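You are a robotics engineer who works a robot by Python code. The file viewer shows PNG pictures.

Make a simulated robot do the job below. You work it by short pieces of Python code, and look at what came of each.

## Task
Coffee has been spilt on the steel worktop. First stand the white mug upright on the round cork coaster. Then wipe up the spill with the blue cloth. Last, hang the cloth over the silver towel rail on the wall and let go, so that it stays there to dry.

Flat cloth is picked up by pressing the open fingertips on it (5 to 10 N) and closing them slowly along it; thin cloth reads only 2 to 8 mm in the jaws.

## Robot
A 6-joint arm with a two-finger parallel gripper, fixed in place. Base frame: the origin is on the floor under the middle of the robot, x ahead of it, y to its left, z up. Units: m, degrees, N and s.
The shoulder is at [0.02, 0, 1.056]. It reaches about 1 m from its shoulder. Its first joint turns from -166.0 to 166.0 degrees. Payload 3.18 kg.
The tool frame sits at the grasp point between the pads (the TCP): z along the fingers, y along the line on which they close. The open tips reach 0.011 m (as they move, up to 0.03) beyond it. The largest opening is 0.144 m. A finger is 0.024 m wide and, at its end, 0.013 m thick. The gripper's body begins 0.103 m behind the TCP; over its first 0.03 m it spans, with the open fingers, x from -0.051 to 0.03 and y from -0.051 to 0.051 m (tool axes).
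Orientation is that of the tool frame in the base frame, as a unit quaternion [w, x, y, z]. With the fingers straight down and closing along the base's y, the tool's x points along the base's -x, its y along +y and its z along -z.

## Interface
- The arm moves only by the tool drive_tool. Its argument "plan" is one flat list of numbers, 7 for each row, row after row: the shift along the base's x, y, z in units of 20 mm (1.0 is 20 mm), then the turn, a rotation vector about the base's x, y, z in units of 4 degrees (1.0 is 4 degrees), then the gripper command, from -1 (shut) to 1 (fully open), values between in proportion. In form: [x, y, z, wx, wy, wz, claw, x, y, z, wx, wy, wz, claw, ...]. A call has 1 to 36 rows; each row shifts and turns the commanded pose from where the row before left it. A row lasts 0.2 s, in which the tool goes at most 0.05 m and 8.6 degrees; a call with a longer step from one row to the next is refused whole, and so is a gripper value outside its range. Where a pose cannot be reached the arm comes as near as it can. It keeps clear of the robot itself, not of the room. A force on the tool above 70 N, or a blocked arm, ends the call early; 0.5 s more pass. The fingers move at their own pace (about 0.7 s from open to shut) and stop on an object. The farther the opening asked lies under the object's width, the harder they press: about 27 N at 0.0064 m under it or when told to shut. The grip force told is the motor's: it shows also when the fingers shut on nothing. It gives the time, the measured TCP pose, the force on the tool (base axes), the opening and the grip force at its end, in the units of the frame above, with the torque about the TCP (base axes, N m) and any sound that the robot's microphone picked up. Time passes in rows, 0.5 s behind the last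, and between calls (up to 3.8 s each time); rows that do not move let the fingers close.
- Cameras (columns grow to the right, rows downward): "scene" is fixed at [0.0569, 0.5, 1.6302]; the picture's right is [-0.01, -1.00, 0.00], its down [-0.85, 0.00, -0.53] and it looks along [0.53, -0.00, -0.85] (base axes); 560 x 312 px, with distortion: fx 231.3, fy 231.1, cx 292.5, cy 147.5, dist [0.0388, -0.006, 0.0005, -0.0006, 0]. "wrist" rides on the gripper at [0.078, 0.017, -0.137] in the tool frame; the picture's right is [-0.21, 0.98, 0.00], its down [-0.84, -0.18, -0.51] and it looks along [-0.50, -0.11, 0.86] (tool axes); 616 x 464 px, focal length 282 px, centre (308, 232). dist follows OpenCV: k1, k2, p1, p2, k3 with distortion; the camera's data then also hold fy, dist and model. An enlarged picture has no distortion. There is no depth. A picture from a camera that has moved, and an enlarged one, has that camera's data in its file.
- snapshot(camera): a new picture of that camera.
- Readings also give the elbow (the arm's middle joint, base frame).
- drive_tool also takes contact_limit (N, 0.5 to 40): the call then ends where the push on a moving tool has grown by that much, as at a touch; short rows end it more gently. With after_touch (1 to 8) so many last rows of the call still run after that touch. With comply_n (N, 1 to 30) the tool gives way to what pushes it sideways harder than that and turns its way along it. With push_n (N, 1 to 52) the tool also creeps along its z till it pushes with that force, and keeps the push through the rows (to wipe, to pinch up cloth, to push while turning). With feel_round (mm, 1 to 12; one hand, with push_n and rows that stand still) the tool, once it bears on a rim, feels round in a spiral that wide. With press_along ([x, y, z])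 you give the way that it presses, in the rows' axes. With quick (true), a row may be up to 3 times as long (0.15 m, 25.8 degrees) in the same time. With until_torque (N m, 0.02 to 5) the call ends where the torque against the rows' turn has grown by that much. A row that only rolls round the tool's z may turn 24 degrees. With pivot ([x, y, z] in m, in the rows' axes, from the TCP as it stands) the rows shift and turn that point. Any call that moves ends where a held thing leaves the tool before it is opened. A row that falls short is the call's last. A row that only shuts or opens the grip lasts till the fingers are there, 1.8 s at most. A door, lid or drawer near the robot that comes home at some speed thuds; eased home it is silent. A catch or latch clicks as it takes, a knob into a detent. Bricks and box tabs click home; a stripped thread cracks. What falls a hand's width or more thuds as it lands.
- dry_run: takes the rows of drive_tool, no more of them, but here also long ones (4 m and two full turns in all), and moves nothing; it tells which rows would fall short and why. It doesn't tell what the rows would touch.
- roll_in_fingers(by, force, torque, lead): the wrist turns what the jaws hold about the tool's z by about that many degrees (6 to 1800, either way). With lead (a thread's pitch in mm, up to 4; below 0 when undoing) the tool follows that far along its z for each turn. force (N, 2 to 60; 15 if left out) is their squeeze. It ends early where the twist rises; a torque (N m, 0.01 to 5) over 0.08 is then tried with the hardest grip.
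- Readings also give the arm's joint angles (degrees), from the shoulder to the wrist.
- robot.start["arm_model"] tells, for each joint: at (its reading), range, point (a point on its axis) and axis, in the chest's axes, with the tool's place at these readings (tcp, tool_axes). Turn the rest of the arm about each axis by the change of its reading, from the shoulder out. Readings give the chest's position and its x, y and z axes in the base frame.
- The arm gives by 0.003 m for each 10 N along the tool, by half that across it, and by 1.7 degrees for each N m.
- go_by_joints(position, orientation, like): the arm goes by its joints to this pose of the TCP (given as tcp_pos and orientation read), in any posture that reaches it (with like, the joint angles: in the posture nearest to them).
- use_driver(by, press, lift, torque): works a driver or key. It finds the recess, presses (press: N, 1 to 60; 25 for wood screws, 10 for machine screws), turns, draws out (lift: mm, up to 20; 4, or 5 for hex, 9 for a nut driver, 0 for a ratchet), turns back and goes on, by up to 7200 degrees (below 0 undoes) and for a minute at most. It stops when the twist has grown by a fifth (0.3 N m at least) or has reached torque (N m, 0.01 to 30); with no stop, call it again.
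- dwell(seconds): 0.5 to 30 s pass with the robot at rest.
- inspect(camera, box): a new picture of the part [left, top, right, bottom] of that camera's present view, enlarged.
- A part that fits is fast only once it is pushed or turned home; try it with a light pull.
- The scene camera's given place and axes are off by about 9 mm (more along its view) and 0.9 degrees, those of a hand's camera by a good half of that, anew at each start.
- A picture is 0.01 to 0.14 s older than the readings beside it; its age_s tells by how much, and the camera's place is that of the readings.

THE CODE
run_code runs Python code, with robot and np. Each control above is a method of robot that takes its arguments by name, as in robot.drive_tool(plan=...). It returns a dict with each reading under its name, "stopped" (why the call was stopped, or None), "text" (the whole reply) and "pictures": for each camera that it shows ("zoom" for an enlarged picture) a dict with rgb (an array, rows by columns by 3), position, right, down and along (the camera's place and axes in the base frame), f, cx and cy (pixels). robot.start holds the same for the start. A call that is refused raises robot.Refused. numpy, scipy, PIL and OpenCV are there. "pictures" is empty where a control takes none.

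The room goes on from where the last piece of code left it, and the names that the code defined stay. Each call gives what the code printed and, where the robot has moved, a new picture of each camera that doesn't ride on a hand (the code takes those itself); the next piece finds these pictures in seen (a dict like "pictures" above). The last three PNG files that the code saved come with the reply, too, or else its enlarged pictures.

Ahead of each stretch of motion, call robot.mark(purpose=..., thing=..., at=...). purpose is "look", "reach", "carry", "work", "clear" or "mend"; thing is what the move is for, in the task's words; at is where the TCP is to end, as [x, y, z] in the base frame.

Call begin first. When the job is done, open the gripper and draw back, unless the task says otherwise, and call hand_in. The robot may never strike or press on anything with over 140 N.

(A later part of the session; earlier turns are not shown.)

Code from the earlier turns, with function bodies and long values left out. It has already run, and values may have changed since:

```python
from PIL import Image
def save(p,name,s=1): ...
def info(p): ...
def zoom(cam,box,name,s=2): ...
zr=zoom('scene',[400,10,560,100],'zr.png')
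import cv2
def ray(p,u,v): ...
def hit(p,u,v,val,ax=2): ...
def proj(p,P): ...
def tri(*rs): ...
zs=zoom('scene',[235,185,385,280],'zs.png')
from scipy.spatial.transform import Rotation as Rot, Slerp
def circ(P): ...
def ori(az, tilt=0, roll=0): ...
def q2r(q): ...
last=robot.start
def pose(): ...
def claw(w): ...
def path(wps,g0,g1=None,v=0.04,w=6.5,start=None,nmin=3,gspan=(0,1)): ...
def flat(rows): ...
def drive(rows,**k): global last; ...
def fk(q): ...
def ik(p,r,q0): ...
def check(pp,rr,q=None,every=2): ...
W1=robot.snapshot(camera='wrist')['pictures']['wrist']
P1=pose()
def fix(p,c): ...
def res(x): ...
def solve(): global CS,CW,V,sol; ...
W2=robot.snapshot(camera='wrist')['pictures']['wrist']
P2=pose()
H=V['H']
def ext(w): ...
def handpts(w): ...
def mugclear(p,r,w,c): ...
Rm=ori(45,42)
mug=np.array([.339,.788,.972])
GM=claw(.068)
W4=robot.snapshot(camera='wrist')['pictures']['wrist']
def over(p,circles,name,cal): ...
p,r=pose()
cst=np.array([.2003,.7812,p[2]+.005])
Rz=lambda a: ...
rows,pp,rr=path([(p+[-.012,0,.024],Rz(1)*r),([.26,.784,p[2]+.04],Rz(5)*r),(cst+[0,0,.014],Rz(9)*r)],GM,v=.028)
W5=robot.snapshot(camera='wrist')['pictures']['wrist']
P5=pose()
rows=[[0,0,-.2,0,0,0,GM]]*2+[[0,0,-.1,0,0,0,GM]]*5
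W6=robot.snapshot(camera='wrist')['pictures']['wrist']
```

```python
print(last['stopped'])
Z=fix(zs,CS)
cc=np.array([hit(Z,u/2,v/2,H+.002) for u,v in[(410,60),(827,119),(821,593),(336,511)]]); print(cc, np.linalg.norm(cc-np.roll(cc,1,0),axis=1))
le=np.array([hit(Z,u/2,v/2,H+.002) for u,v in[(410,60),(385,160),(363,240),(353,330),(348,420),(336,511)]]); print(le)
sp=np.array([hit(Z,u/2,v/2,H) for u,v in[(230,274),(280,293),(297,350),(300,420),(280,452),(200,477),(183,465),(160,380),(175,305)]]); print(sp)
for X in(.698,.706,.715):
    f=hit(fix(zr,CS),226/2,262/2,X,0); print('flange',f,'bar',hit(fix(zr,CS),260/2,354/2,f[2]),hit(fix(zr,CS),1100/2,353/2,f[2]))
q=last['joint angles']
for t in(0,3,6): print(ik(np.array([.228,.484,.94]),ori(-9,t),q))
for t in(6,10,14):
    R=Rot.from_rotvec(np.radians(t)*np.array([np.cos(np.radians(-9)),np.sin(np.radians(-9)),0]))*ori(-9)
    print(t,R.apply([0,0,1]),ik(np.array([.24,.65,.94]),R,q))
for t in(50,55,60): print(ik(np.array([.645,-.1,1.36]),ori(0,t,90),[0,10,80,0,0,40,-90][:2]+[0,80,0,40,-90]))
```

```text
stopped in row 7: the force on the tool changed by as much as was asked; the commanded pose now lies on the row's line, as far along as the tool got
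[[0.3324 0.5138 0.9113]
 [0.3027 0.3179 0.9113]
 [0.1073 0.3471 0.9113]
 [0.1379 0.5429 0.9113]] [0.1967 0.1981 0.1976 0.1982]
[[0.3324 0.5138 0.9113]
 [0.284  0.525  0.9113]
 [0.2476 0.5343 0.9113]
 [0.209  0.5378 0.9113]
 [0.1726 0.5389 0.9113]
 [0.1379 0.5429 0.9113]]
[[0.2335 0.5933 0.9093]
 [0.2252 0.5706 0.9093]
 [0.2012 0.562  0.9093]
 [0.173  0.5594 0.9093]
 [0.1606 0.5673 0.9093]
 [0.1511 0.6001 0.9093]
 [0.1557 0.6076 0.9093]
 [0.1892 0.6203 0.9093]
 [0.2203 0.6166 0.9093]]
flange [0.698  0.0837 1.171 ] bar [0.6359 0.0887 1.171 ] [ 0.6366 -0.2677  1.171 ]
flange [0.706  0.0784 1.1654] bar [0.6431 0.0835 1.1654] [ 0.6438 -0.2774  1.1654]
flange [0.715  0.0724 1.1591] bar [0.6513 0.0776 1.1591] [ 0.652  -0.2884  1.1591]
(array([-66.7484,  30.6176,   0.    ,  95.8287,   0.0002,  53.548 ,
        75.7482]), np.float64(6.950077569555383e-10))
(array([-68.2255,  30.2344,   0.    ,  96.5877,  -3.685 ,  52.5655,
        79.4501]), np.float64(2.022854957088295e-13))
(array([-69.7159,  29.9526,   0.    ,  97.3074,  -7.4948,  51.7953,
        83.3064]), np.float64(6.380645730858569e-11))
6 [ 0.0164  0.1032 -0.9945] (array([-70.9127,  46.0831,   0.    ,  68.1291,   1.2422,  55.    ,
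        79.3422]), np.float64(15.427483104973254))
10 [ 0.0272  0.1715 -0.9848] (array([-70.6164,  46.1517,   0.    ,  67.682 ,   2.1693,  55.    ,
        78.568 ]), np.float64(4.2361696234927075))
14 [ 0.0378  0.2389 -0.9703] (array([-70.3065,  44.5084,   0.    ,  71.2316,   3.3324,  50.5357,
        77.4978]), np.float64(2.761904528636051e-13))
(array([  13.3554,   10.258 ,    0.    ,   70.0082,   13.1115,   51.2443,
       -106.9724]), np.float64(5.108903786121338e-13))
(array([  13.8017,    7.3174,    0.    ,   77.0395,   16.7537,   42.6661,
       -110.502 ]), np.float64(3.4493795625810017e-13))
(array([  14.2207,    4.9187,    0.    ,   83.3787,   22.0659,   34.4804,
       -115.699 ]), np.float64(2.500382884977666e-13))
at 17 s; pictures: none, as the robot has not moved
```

```python
p,r=pose(); MC=p.copy()
back=p-r.apply([0,0,.085])
rows1,pp1,rr1=path([(back,r)],claw(.115),v=.04)
rows1=np.vstack([[0,0,0,0,0,0,claw(.115)],rows1])
Rc=ori(-9,2); pc=np.array([.229,.4885,.951])
rows2,pp,rr=path([([.17,.63,1.03],ori(35,27)),([.218,.515,.985],ori(0,9)),(pc,Rc)],claw(.115),claw(.054),start=(back,r),v=.04,w=7.5,gspan=(.3,.8))
print(len(rows2)); check(pp,rr,every=1)
print([round(mugclear(pp[i],rr[i],.115,MC),3) for i in range(len(pp))])
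print(robot.dry_run(plan=flat(np.vstack([rows1,rows2])))['text'])
```

```text
13
0 [0.1666 0.7353 1.0402] [-86.  38.  77. -39.  34.  58.] 0.0
1 [0.1664 0.7278 1.0395] [-86.  37.  78. -38.  35.  59.] 0.0
2 [0.166  0.7096 1.0379] [-86.  36.  78. -36.  39.  59.] 0.0
3 [0.1659 0.6812 1.0352] [-86.  35.  79. -32.  44.  60.] 0.0
4 [0.1674 0.6502 1.0322] [-85.  33.  81. -29.  48.  62.] 0.0
5 [0.1717 0.6212 1.029 ] [-84.  31.  83. -26.  52.  65.] 0.0
6 [0.1789 0.5959 1.0254] [-83.  30.  85. -23.  54.  68.] 0.0
7 [0.1878 0.5737 1.0206] [-81.  29.  87. -20.  55.  71.] 2.7
8 [0.1977 0.5536 1.0134] [-79.  28.  89. -18.  55.  74.] 5.8
9 [0.2077 0.535  1.0027] [-76.  28.  91. -15.  55.  77.] 7.3
10 [0.217  0.5172 0.9873] [-73.  28.  93. -11.  55.  78.] 6.5
11 [0.2238 0.5017 0.9689] [-71.  29.  94.  -7.  55.  79.] 3.5
12 [0.2275 0.4923 0.9563] [-69.  30.  94.  -4.  55.  78.] 0.9
13 [0.229  0.4885 0.951 ] [-68.  30.  95.  -2.  55.  78.] 0.0
[np.float64(0.022), np.float64(0.022), np.float64(0.026), np.float64(0.04), np.float64(0.051), np.float64(0.064), np.float64(0.08), np.float64(0.097), np.float64(0.113), np.float64(0.129), np.float64(0.143), np.float64(0.156), np.float64(0.166), np.float64(0.17)]
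would fall short: row 14 (row 14: joint 5 at its end (1 is at the shoulder); short by 0.022 m and 8.0 degrees; another posture of the arm reaches the last pose)
at 17 s; pictures: scene
```

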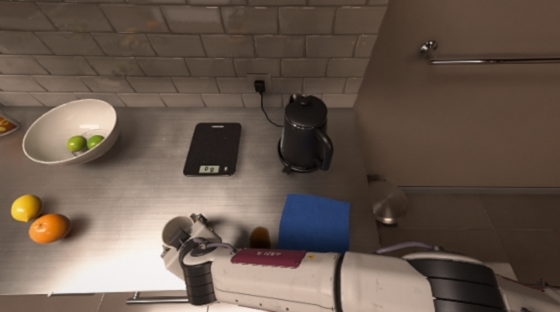

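```python
def o2(yaw,az,t): return ori(az,t,yaw-az)
Rc=o2(-9,66,1.5); pc=np.array([.229,.4885,.951])
rows2,pp,rr=path([([.17,.63,1.022],o2(33,58,28)),([.218,.515,.975],o2(0,64,9)),(pc,Rc)],claw(.115),claw(.054),start=(back,r),v=.04,w=7.5,gspan=(.3,.8))
check(pp,rr,every=2)
cl=[mugclear(pp[i],rr[i],.115,MC) for i in range(len(pp))]; print(min(cl))
t=robot.dry_run(plan=flat(np.vstack([rows1,rows2])))['text']; print(t)
if t.startswith('every row') and min(cl)>.015:
    robot.mark(purpose='clear',thing='white mug',at=[float(x) for x in back])
    drive(rows1)
    if not last['stopped']:
        robot.mark(purpose='reach',thing='blue cloth',at=[.229,.4885,.94])
        drive(rows2)
    W7=robot.snapshot(camera='wrist')['pictures']['wrist']; save(W7,'w7.png',2); P7=pose()
    z7=zoom('scene',[140,205,245,265],'z7.png')
```

```text
0 [0.1666 0.7353 1.0402] [-86.  38.  77. -39.  34.  58.] 0.0
2 [0.1658 0.7112 1.0365] [-85.  35.  81. -34.  34.  59.] 0.0
4 [0.1667 0.6548 1.027 ] [-82.  30.  88. -22.  35.  59.] 0.0
6 [0.178  0.6    1.0147] [-79.  26.  94. -13.  38.  61.] 0.0
8 [0.1973 0.5555 0.9991] [-74.  25.  97.  -5.  42.  64.] 0.0
10 [0.2171 0.5168 0.9764] [-70.  26.  97.  -1.  47.  70.] 0.0
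12 [0.2276 0.4922 0.9546] [-67.  29.  96.  -0.  52.  75.] 0.0
13 [0.229  0.4885 0.951 ] [-67.  30.  96.  -0.  53.  76.] 0.0
0.02203720484838059
every row is in reach
time: 19.8
tcp_pos: [0.1668, 0.7346, 1.04]
orientation: [0.319, -0.426, 0.831, 0.165]
contact_force: [-0.4, 0.3, -0.9]
torque: [0.01, 0.01, 0.0]
opening: 0.1147
grip_force: 0.1
joint angles: [-85.7, 37.6, 0.0, 77.3, -38.9, 33.7, 58.3]
elbow: [0.0381, 0.2691, 1.3427]
joints allow a turn about the tool's z of: [110.0, -230.0]

time: 22.9
tcp_pos: [0.2302, 0.4885, 0.9508]
orientation: [0.005, 0.079, 0.997, 0.011]
contact_force: [-0.5, 0.2, -0.3]
torque: [0.0, 0.02, 0.01]
opening: 0.0541
grip_force: 0.1
joint angles: [-66.9, 29.6, 0.0, 95.5, -0.2, 53.4, 76.1]
elbow: [0.1089, 0.2091, 1.3843]
joints allow a turn about the tool's z of: [90.0, -240.0]

z7.png {'f': 1206.5, 'cx': 792.8, 'cy': -294.7} (312, 560, 3)
at 23 s; pictures: scene, w7.png, z7.png
```

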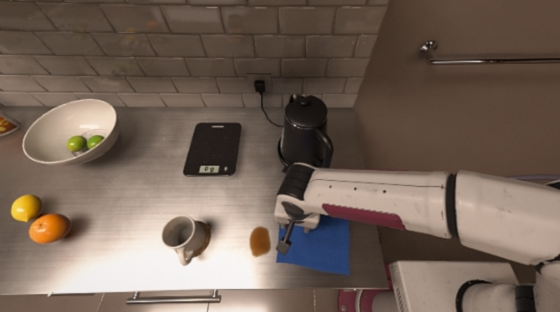

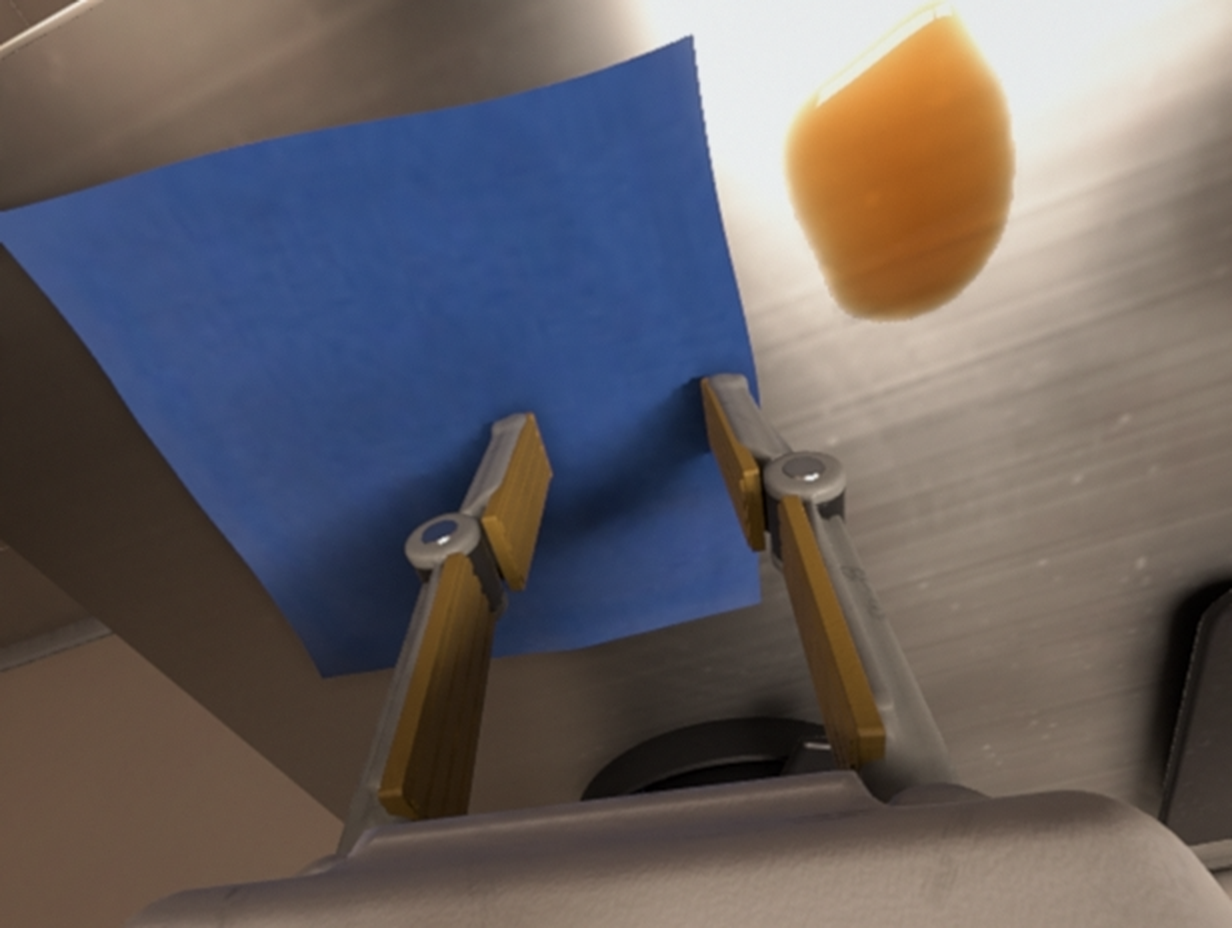

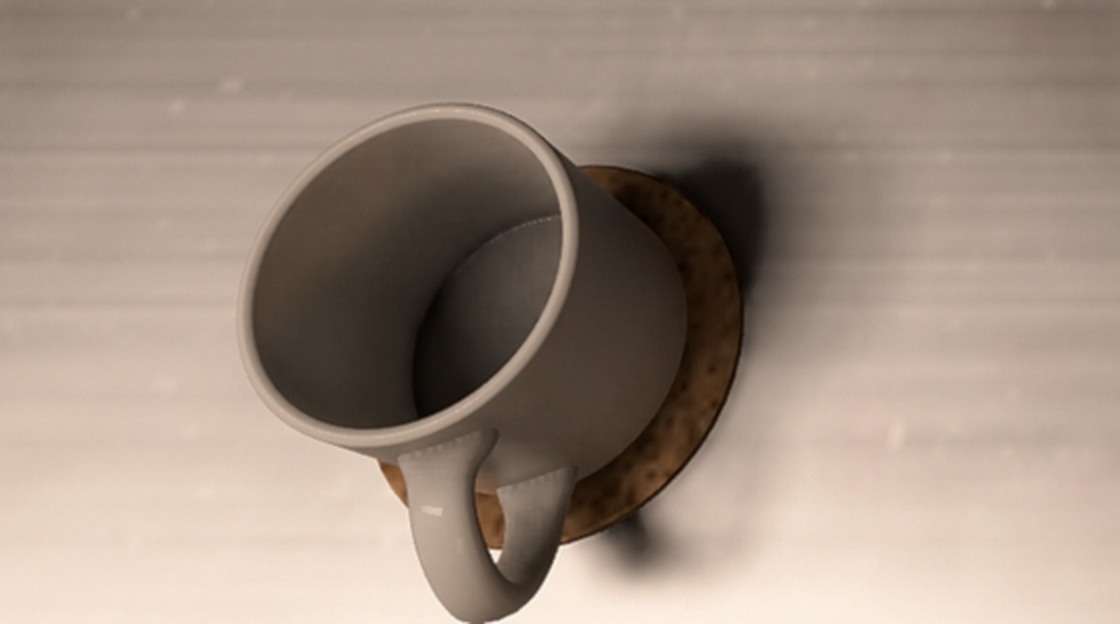

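```python
Wf=fix(W7,CW)
print(np.array([hit(Wf,u/2,v/2,H+.002) for u,v in[(759,603),(322,677),(693,35),(757,385),(730,250)]]))
spw=np.array([hit(Wf,u/2,v/2,H) for u,v in[(945,5),(990,65),(1014,170),(985,265),(900,321),(840,305),(800,230),(786,150),(815,92),(880,40)]]); print(spw)
def tipz(W,P,w,uvs):
    for (u,v),sy in zip(uvs,(1,-1)):
        o,d=ray(fix(W,CW),u/2,v/2); o=P[1].inv().apply(o-P[0]); d=P[1].inv().apply(d); print(w,o+d*(.0116-o[0])/d[0])
tipz(W1,P1,.144,[(875,375),(381,470)]);tipz(W2,P2,.0674,[(724,376),(512,418)]);tipz(W7,P7,.054,[(701,378),(533,413)])
print('mug',circ([hit(fix(z7,CS),u/2,v/2,H+.005+V['mh']) for u,v in[(237,315),(265,220),(340,140),(455,101),(540,135),(578,220),(550,330),(470,410),(370,447),(275,405)]]))
```

```text
[[0.333  0.5153 0.9113]
 [0.3015 0.3209 0.9113]
 [0.1385 0.5453 0.9113]
 [0.2358 0.5381 0.9113]
 [0.1911 0.5407 0.9113]]
[[0.1549 0.6062 0.9093]
 [0.1718 0.6163 0.9093]
 [0.1999 0.6218 0.9093]
 [0.2241 0.613  0.9093]
 [0.2322 0.5864 0.9093]
 [0.22   0.5692 0.9093]
 [0.1936 0.5618 0.9093]
 [0.1718 0.5623 0.9093]
 [0.1614 0.5723 0.9093]
 [0.1563 0.59   0.9093]]
0.144 [0.0116 0.0709 0.0074]
0.144 [ 0.0116 -0.0705  0.0078]
0.0674 [0.0116 0.0351 0.0304]
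0.0674 [ 0.0116 -0.0332  0.0306]
0.054 [0.0116 0.0305 0.0343]
0.054 [ 0.0116 -0.0249  0.0325]
mug (array([0.2018, 0.7827]), np.float64(0.03980512601363334), np.float64(0.00035756005708407075))
at 23 s; pictures: none, as the robot has not moved
```

```python
p,r=pose(); GC=claw(.054)
dr=np.degrees((ori(-9)*r.inv()).as_rotvec())/4
rows=[[0,.04,-.15,*(dr/2),GC]]*2+[[0,0,-.1,0,0,0,GC]]*7
drive(rows,contact_limit=5); print(last['stopped'])
W8=robot.snapshot(camera='wrist')['pictures']['wrist']; save(W8,'w8.png',2); P8=pose()
```

```text
time: 24.7
tcp_pos: [0.23, 0.49, 0.9429]
orientation: [0.002, 0.078, 0.997, 0.001]
contact_force: [0.3, -0.5, 1.5]
torque: [0.0, 0.02, -0.01]
opening: 0.0541
grip_force: 0.0
joint angles: [-67.0, 31.1, 0.0, 94.3, -0.3, 54.4, 76.2]
elbow: [0.1136, 0.2187, 1.3735]
joints allow a turn about the tool's z of: [90.0, -240.0]

stopped in row 6: the force on the tool changed by as much as was asked; the commanded pose now lies on the row's line, as far along as the tool got
at 25 s; pictures: scene, w8.png
```

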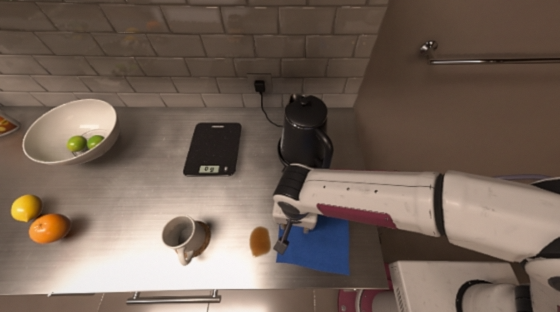

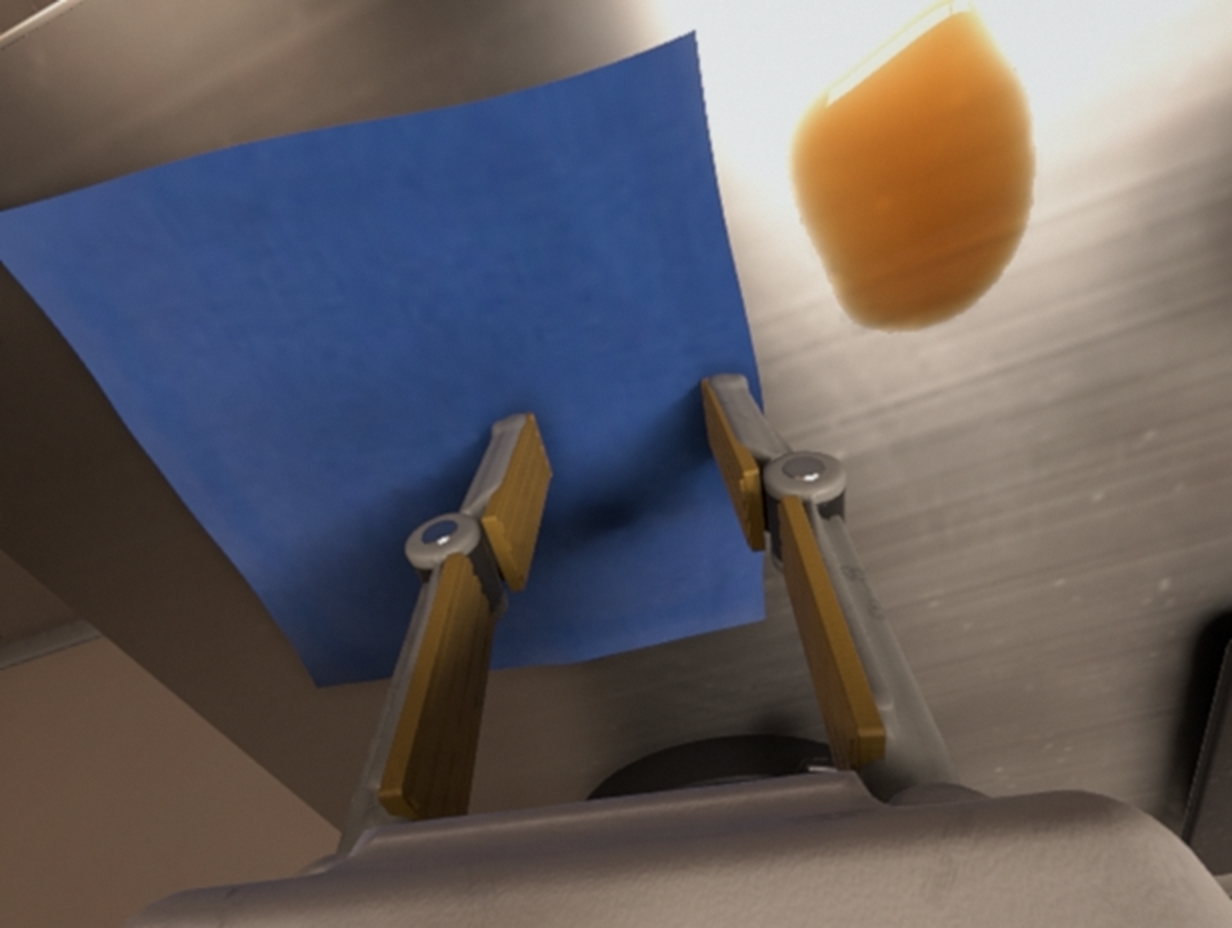

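```python
robot.mark(purpose='reach',thing='blue cloth',at=[.23,.49,.942])
rows=[[0,0,0,0,0,0,GC]]*3+[[0,0,0,0,0,0,claw(w)] for w in np.linspace(.048,0,9)]+[[0,0,0,0,0,0,-1]]
drive(rows,push_n=8); print(last['stopped'])
W9=robot.snapshot(camera='wrist')['pictures']['wrist']; save(W9,'w9.png',2); P9=pose()
z9=zoom('wrist',[230,140,390,290],'z9.png',1.5)
```

```text
time: 38.3
tcp_pos: [0.2294, 0.4911, 0.9413]
orientation: [0.003, 0.079, 0.997, 0.005]
contact_force: [-0.9, -0.9, 8.8]
mean force: [-0.39, 0.2, 7.64]
torque: [-0.07, 0.03, 0.02]
opening: 0.0079
grip_force: 10.7
joint angles: [-66.9, 31.1, 0.0, 94.8, -0.1, 53.5, 76.0]
elbow: [0.1133, 0.2197, 1.3725]
joints allow a turn about the tool's z of: [90.0, -240.0]

None
z9.png {'f': 873.0, 'cx': 301.8, 'cy': 284.6} (464, 616, 3)
at 38 s; pictures: scene, w9.png, z9.png
```

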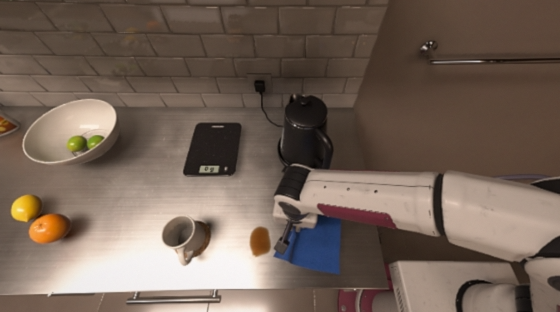

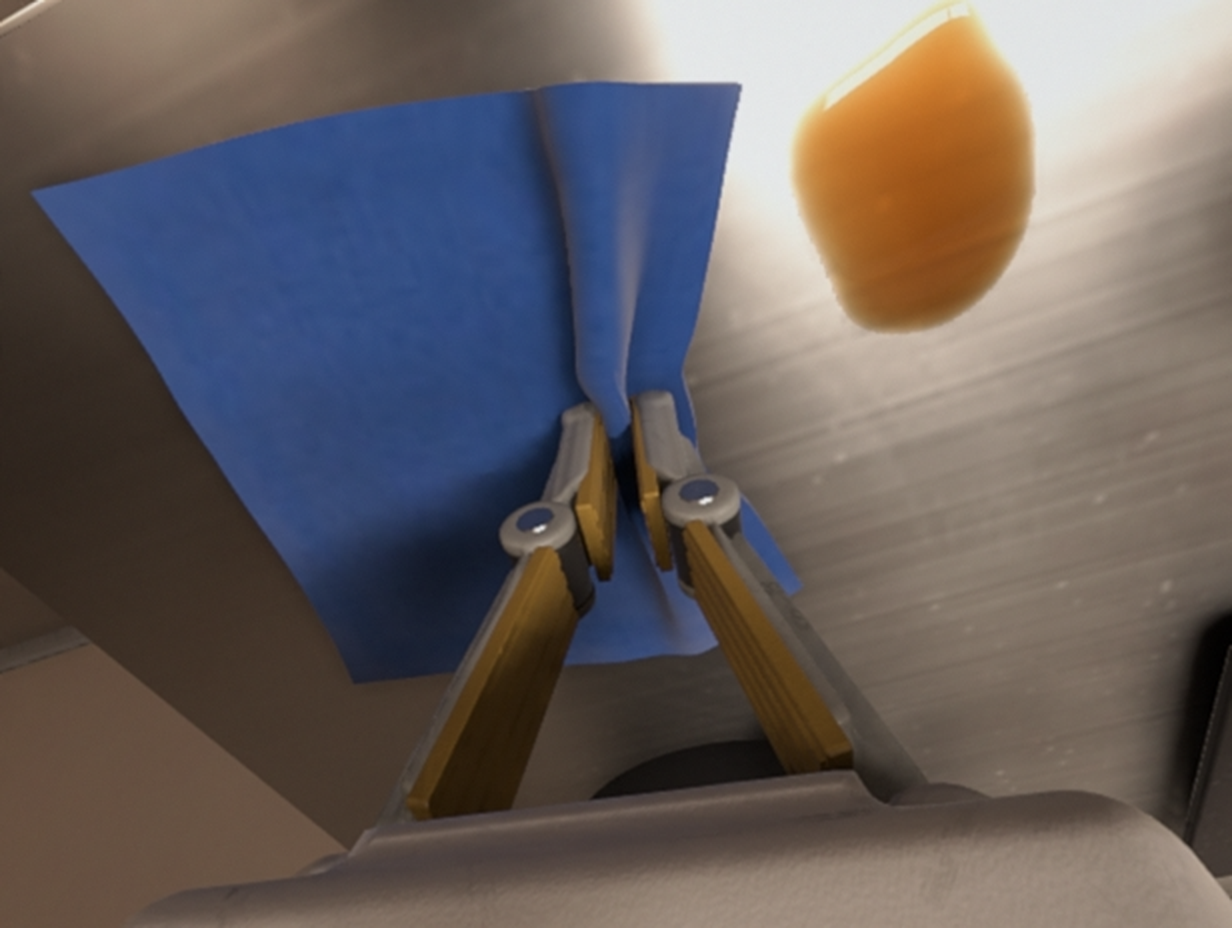

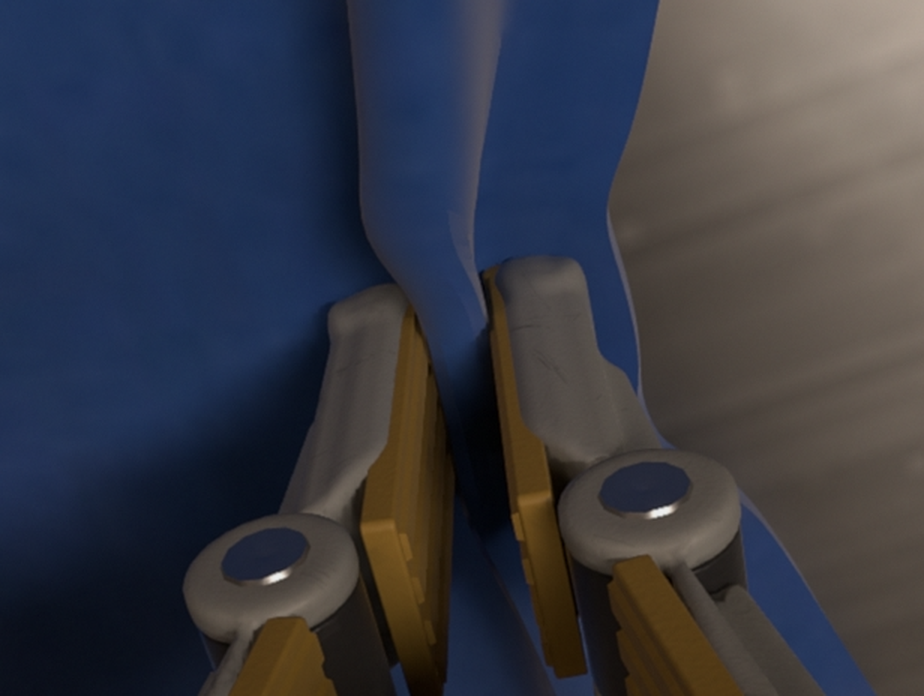

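```python
Rw=o2(-6,84,10.5); zw=Rw.apply([0,0,1])
def tcpw(x,y,z=.9455): return np.array([x-zw[0]*.029,y-zw[1]*.029,z])
q=last['joint angles']
for xy in[(.235,.57),(.235,.635),(.15,.645),(.2,.65)]: print(ik(tcpw(*xy),Rw,q))
p,r=pose(); a=tcpw(.232,.572,.947)
rows,pp,rr=path([([.23,.50,.953],o2(-8.5,82,3)),([.231,.54,.957],o2(-7,83,8)),(a,Rw)],-1,v=.018,w=4)
check(pp,rr)
t=robot.dry_run(plan=flat(rows))['text']; print(t)
if t.startswith('every row'):
    robot.mark(purpose='carry',thing='blue cloth',at=[float(x) for x in a])
    drive(rows); print(last['stopped'])
    W10=robot.snapshot(camera='wrist')['pictures']['wrist']; save(W10,'w10.png',2)
```

```text
(array([-67.9379,  34.5049,   0.    ,  88.5602,   3.9589,  46.8988,
        71.4862]), np.float64(5.581040494668968e-13))
(array([-70.2015,  43.2546,   0.    ,  72.0604,   3.0592,  54.5145,
        74.6472]), np.float64(2.4943113027981295e-12))
(array([-78.1287,  41.1531,   0.    ,  76.0922,   1.3493,  52.3105,
        83.4013]), np.float64(1.4898421286537921e-13))
(array([-73.7081,  43.8002,   0.    ,  71.007 ,   2.2809,  54.8737,
        78.5641]), np.float64(2.076408135710655e-11))
0 [0.2294 0.4911 0.9413] [-67.  31.  95.  -0.  53.  76.] 0.0
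2 [0.2299 0.4984 0.9515] [-67.  30.  95.   1.  53.  75.] 0.0
4 [0.2308 0.5263 0.9593] [-67.  31.  92.   2.  51.  73.] 0.0
6 [0.2313 0.5552 0.952 ] [-68.  33.  89.   3.  48.  72.] 0.0
8 [0.2314 0.5667 0.947 ] [-68.  35.  88.   4.  47.  72.] 0.0
every row is in reach
time: 40.4
tcp_pos: [0.2317, 0.5649, 0.9424]
orientation: [0.002, 0.054, 0.995, 0.086]
contact_force: [1.4, -1.0, 1.2]
torque: [-0.04, 0.02, -0.04]
opening: 0.0079
grip_force: 10.7
joint angles: [-68.2, 35.0, 0.0, 88.1, 4.0, 47.6, 71.9]
elbow: [0.1154, 0.2362, 1.3577]
joints allow a turn about the tool's z of: [100.0, -240.0]

None
at 40 s; pictures: scene, w10.png
```

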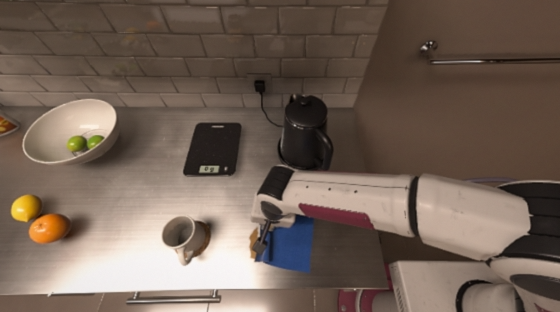

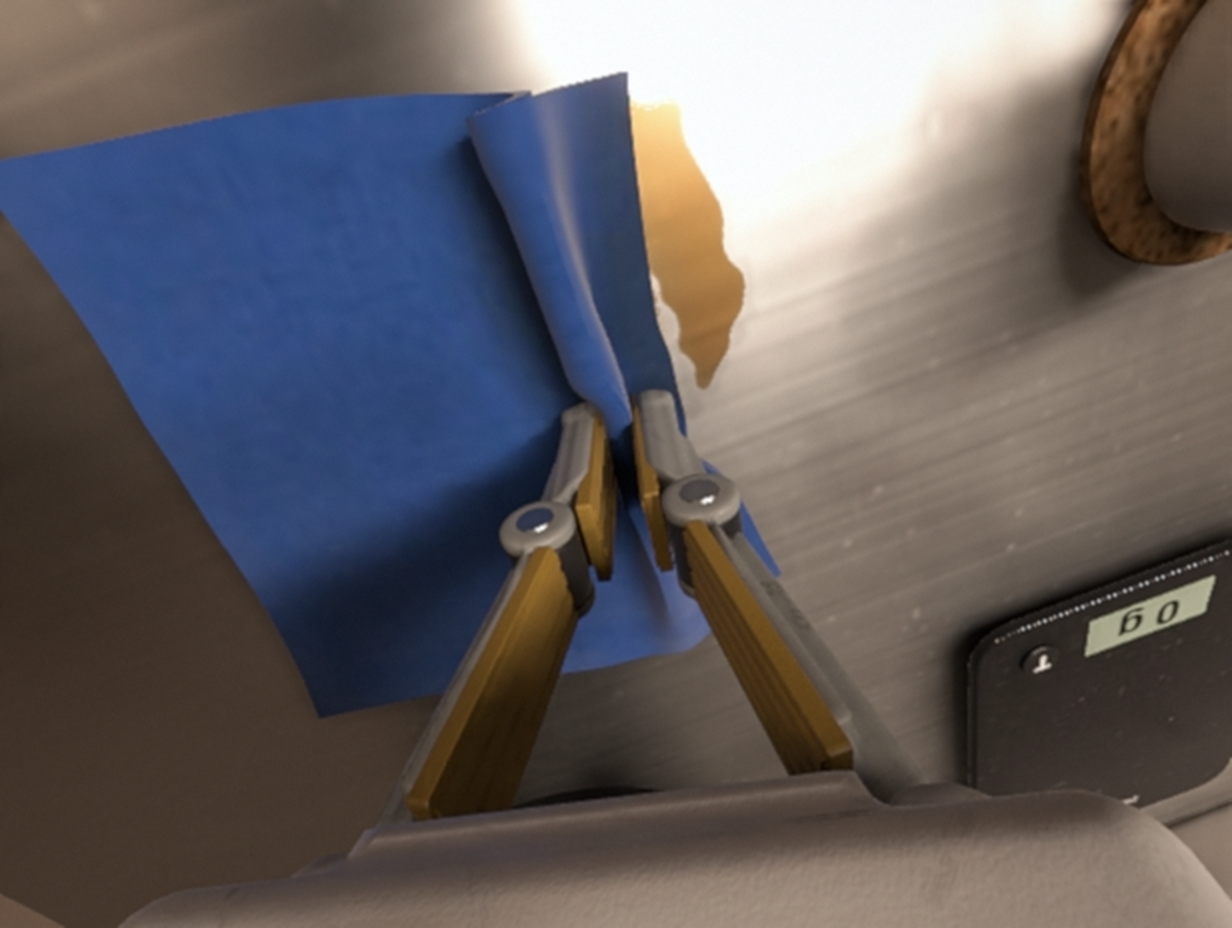

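```python
p,r=pose()
n=32; s=np.linspace(0,1,n+1)
xs=.194+(p[0]-.194)*np.cos(s*4*np.pi); ys=p[1]+(0.638-p[1])*s
rows=[[(xs[i+1]-xs[i])/.02,(ys[i+1]-ys[i])/.02,0,3/4/n,0,0,-1] for i in range(n)]
t=robot.dry_run(plan=flat(rows))['text']; print(t)
if t.startswith('every row'):
    robot.mark(purpose='work',thing='coffee spill',at=[float(xs[-1]),float(ys[-1]),.942])
    drive(rows,push_n=4); print(last['stopped'])
    W11=robot.snapshot(camera='wrist')['pictures']['wrist']; save(W11,'w11.png',2)
    z11=zoom('scene',[190,190,340,280],'z11.png')
```

```text
every row is in reach
time: 47.3
tcp_pos: [0.2311, 0.6393, 0.942]
orientation: [0.001, 0.053, 0.992, 0.112]
contact_force: [-1.4, -0.6, 2.1]
torque: [-0.06, 0.03, 0.02]
opening: 0.0079
grip_force: 10.6
joint angles: [-70.3, 43.3, 0.0, 72.9, 4.6, 51.7, 74.0]
elbow: [0.1197, 0.2821, 1.3151]
joints allow a turn about the tool's z of: [90.0, -240.0]

None
z11.png {'f': 812.2, 'cx': 375.1, 'cy': -148.0} (312, 560, 3)
at 47 s; pictures: scene, w11.png, z11.png
```

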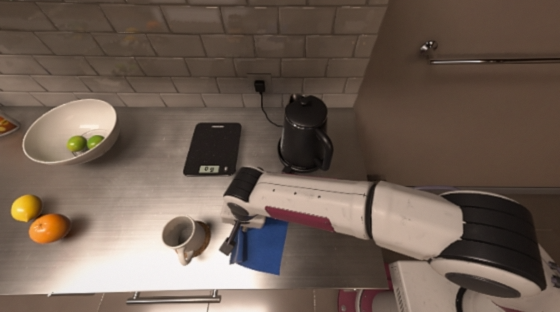

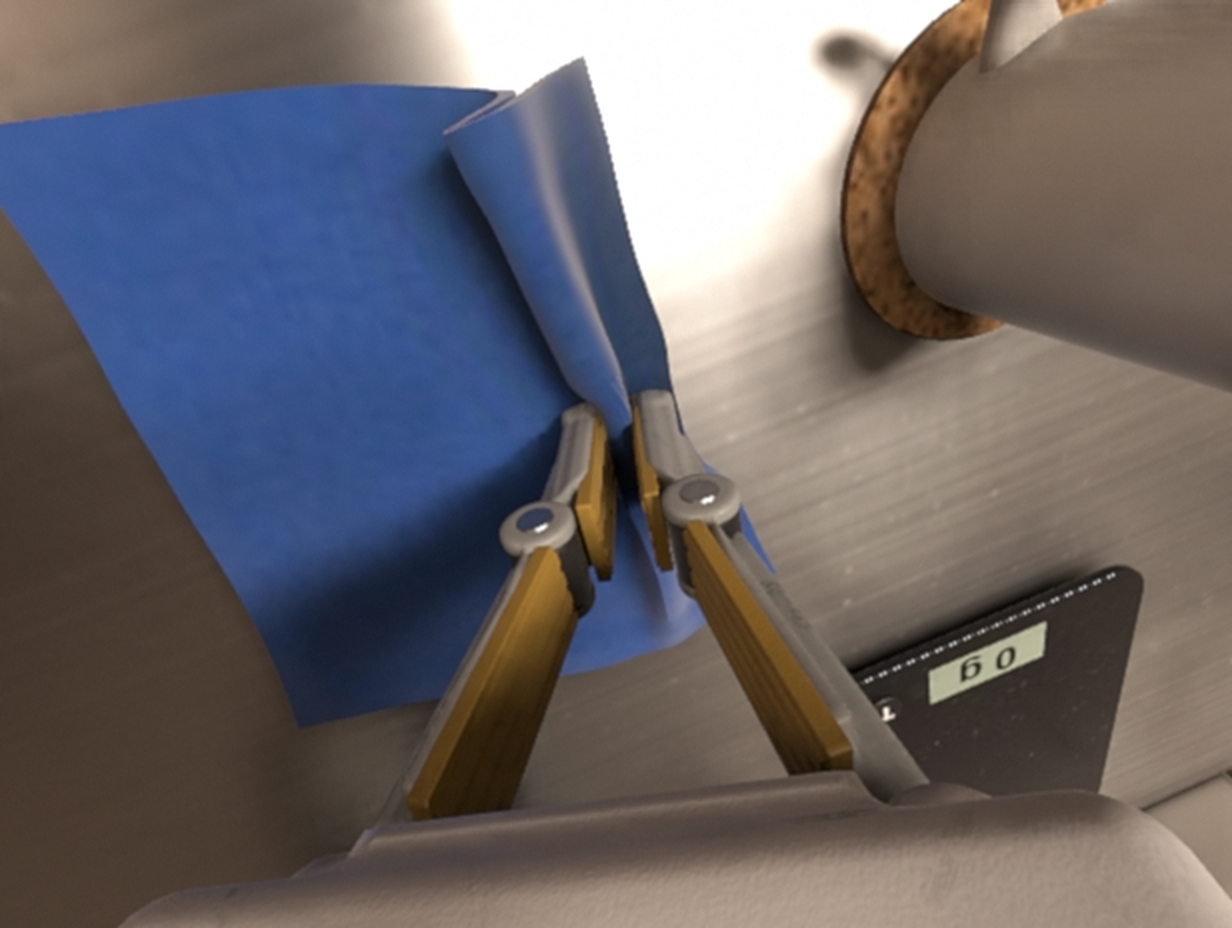

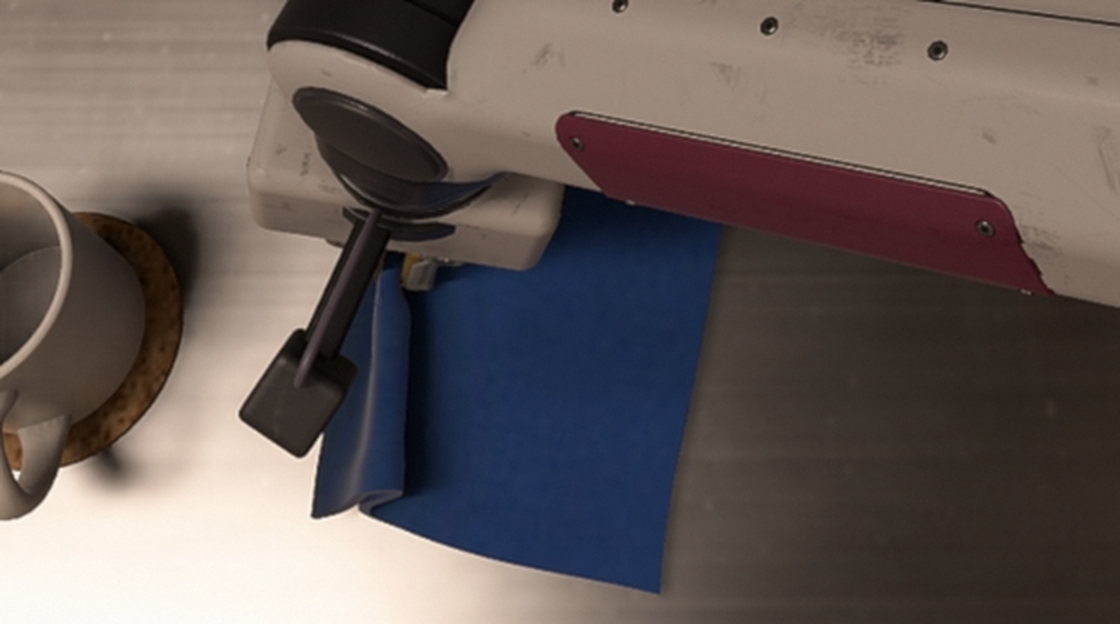

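```python
p,r=pose()
up=np.array([.215,.50,1.14]); Ru=o2(12,70,22)
rows,pp,rr=path([([.228,.615,1.0],o2(-5,82,17)),([.222,.565,1.075],o2(0,77,20)),(up,Ru)],-1,v=.03,w=6)
check(pp,rr)
t=robot.dry_run(plan=flat(rows))['text']; print(t)
if t.startswith('every row'):
    robot.mark(purpose='carry',thing='blue cloth',at=[float(x) for x in up])
    drive(rows); print(last['stopped'])
    W12=robot.snapshot(camera='wrist')['pictures']['wrist']; save(W12,'w12.png',2); P12=pose()
    z12=zoom('scene',[190,190,340,280],'z12.png')
```

```text
0 [0.2311 0.6393 0.942 ] [-70.  43.  73.   5.  51.  74.] 0.0
2 [0.23   0.6309 0.9638] [-70.  40.  76.   5.  50.  73.] 0.0
4 [0.2271 0.6076 1.0142] [-70.  32.  82.   5.  49.  72.] 0.0
6 [0.2232 0.5751 1.0627] [-69.  24.  88.   4.  49.  68.] 0.0
8 [0.2188 0.536  1.1059] [-69.  16.  92.   2.  51.  63.] 0.0
10 [0.2155 0.505  1.1354] [-68.  10.  95.   1.  53.  57.] 0.0
11 [0.215 0.5   1.14 ] [-68.   9.  96.   1.  53.  56.] 0.0
every row is in reach
time: 50.1
tcp_pos: [0.2168, 0.5008, 1.141]
orientation: [0.084, -0.103, 0.976, 0.174]
contact_force: [-0.3, 0.0, 0.1]
torque: [0.03, -0.02, -0.01]
opening: 0.0079
grip_force: 10.3
joint angles: [-68.1, 9.6, 0.0, 95.5, 1.0, 52.8, 55.6]
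elbow: [0.0574, 0.096, 1.4386]
joints allow a turn about the tool's z of: [110.0, -220.0]

None
z12.png {'f': 812.2, 'cx': 375.1, 'cy': -148.0} (312, 560, 3)
at 51 s; pictures: scene, w12.png, z12.png
```

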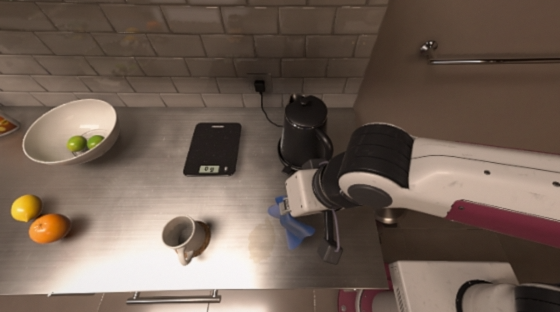

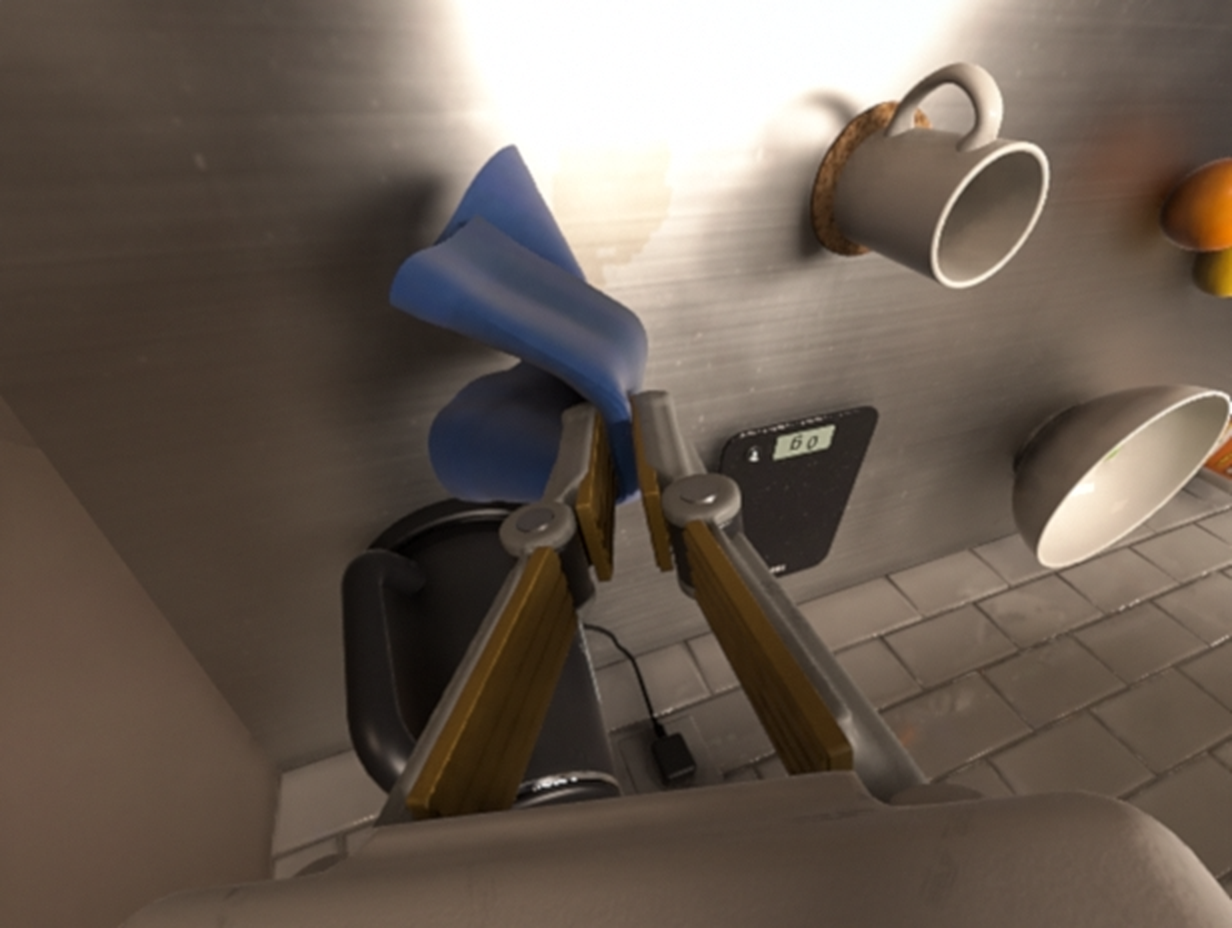

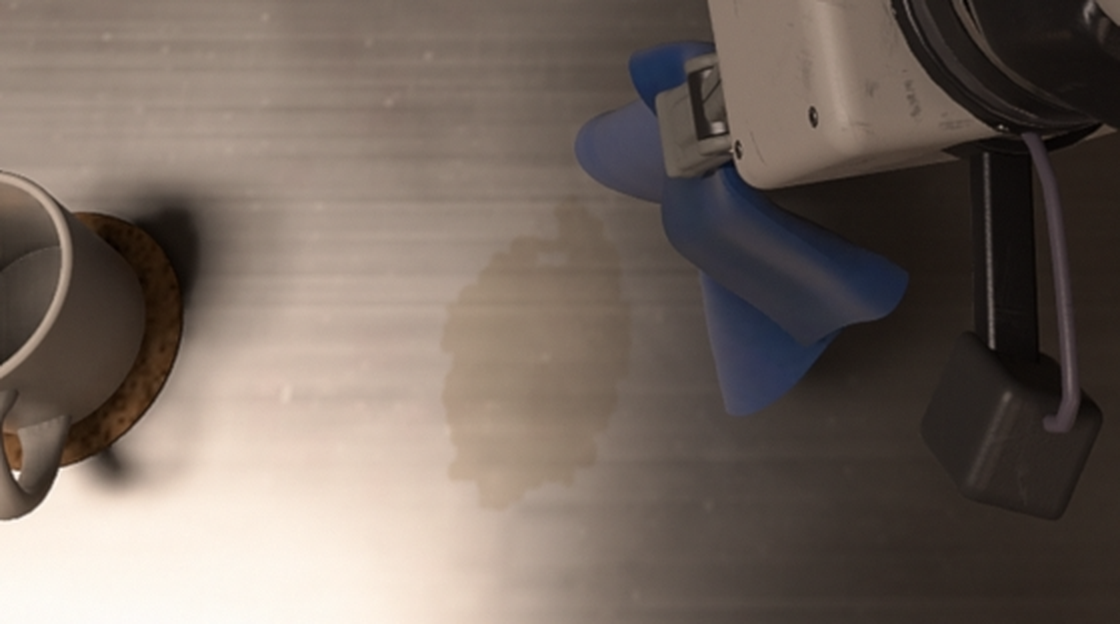

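```python
z13=zoom('scene',[215,213,310,266],'z13.png')
zs2=robot.inspect(camera='scene',box=[235,185,385,280])['pictures']['zoom']
a=cv2.GaussianBlur(z13['rgb'].astype(np.float32),(0,0),1.2); ra=a[...,2]/a[...,0]
print(np.percentile(ra[60:260,200:330],[1,10,50,90,99]))
Image.fromarray(np.clip((ra-.68)/.16*255,0,255).astype(np.uint8)).resize((1120,624)).save('ratio.png')
w13=zoom('wrist',[240,50,370,160],'w13.png',1.5)
```

```text
z13.png {'f': 1372.9, 'cx': 456.1, 'cy': -385.5} (312, 560, 3)
[0.7485 0.7588 0.7729 0.8009 0.8273]
w13.png {'f': 1190.5, 'cx': 320.7, 'cy': 767.7} (464, 616, 3)
at 53 s; pictures: z13.png, ratio.png, w13.png
```

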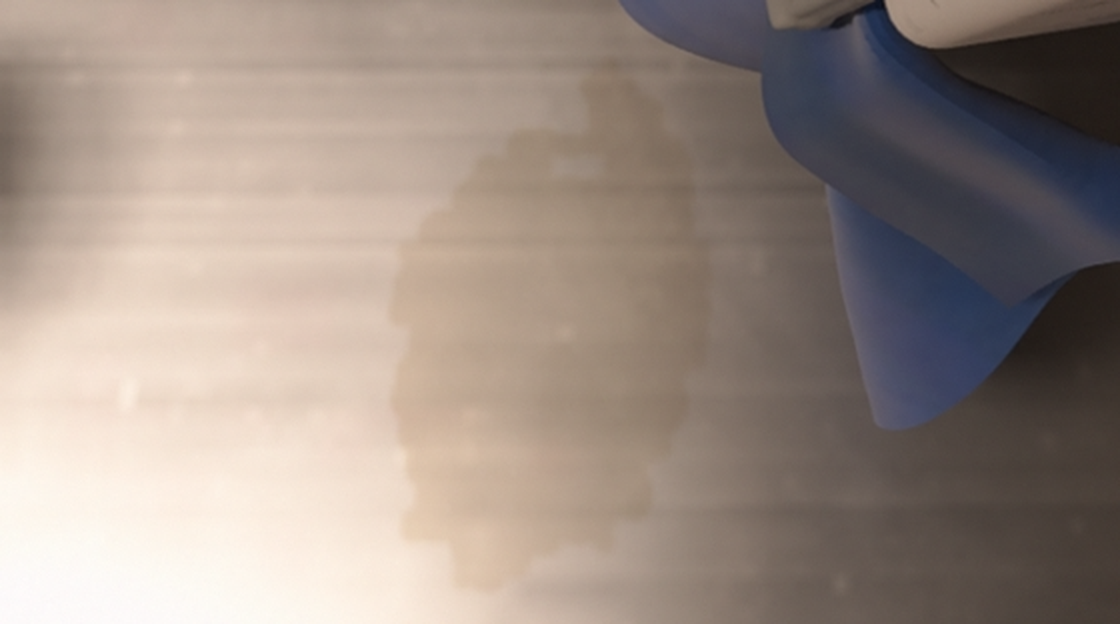

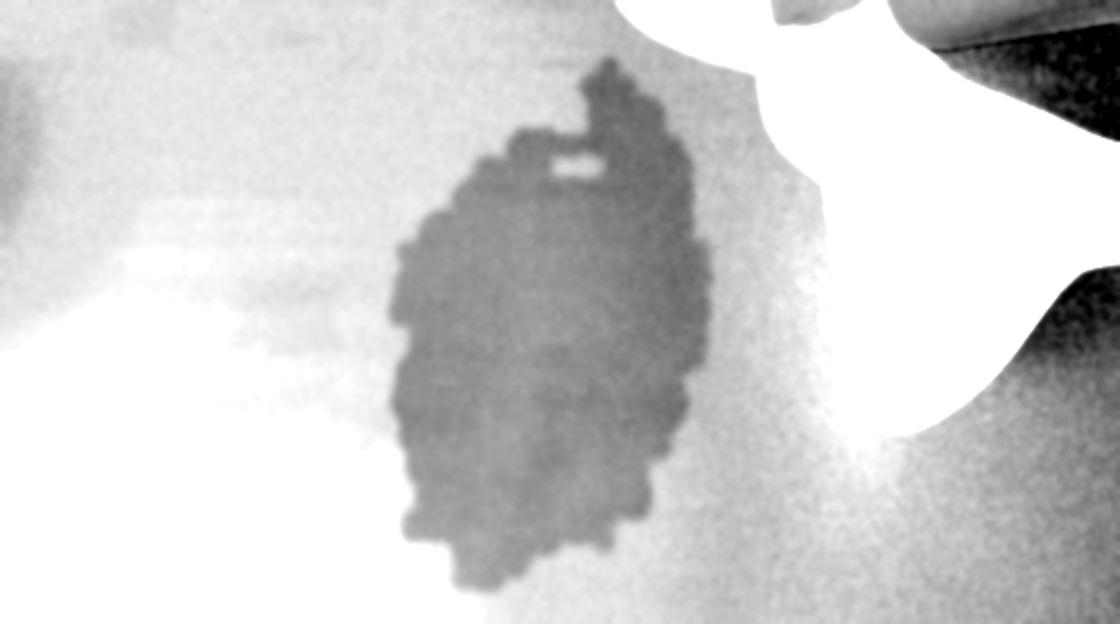

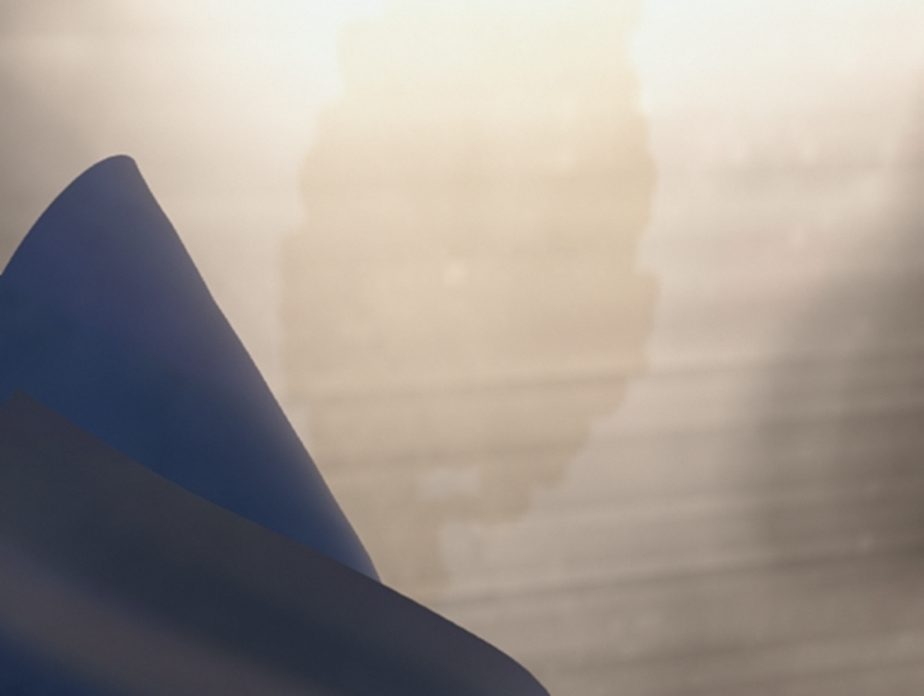

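```python
Z=fix(z13,CS)
print(np.array([hit(Z,u/2,v/2,H) for u,v in[(578,165),(610,60),(710,270),(650,510),(480,590),(400,520),(390,310),(480,160)]]))
zs0=zs
def rgbat(p,P):
    u,v=proj(fix(p,CS),P); u=int(round(u));v=int(round(v)); return p['rgb'][v-2:v+3,u-1:u+2].reshape(-1,3).mean(0)
for y in np.arange(.54,.65,.008):
    a=rgbat(zs0,[.185,y,H]); b=rgbat(zs2,[.185,y,H]); print(round(y,3),a.round(),(a[1:]/a[0]).round(3),b.round(),(b[1:]/b[0]).round(3))
print('wing tip',tri(ray(fix(z12,CS),905/2,285/2),ray(fix(W12,CW),391/2,295/2)),tri(ray(fix(z12,CS),803/2,346/2),ray(fix(W12,CW),476/2,215/2)))
print('low',tri(ray(fix(z12,CS),735/2,414/2),ray(fix(W12,CW),512/2,146/2)))
```

```text
[[0.2322 0.5812 0.9093]
 [0.2582 0.5746 0.9093]
 [0.2071 0.5474 0.9093]
 [0.1535 0.5596 0.9093]
 [0.1368 0.5981 0.9093]
 [0.1516 0.618  0.9093]
 [0.1981 0.6248 0.9093]
 [0.2335 0.6057 0.9093]]
0.54 [109. 101. 103.] [0.922 0.94 ] [124. 110. 101.] [0.883 0.813]
0.548 [135. 118. 108.] [0.877 0.798] [133. 117. 105.] [0.879 0.789]
0.556 [144. 127. 115.] [0.886 0.803] [139. 121. 106.] [0.868 0.761]
0.564 [96. 63. 33.] [0.66  0.343] [148. 129. 113.] [0.871 0.764]
0.572 [91. 52. 18.] [0.573 0.193] [157. 138. 120.] [0.879 0.766]
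0.58 [92. 50. 14.] [0.543 0.157] [162. 142. 125.] [0.878 0.771]
0.588 [96. 50. 13.] [0.527 0.135] [172. 152. 134.] [0.884 0.776]
0.596 [104.  56.  17.] [0.537 0.159] [183. 161. 142.] [0.878 0.776]
0.604 [112.  62.  21.] [0.557 0.187] [189. 166. 146.] [0.878 0.771]
0.612 [125.  76.  32.] [0.604 0.257] [197. 173. 151.] [0.88 0.77]
0.62 [179. 150. 120.] [0.835 0.672] [208. 183. 160.] [0.88 0.77]
0.628 [224. 202. 187.] [0.905 0.836] [223. 202. 186.] [0.904 0.832]
0.636 [226. 206. 189.] [0.909 0.835] [226. 205. 188.] [0.907 0.832]
0.644 [230. 210. 193.] [0.913 0.837] [229. 209. 192.] [0.912 0.839]
wing tip (array([0.1841, 0.4499, 1.0734]), [0.0010636476065349044, 0.0010636476065350009]) (array([0.1687, 0.4819, 1.053 ]), [0.0014502485542382047, 0.0014502485542382234])
low (array([0.1538, 0.5038, 1.0173]), [0.0010590863624174742, 0.0010590863624174158])
at 53 s; pictures: none, as the robot has not moved
```

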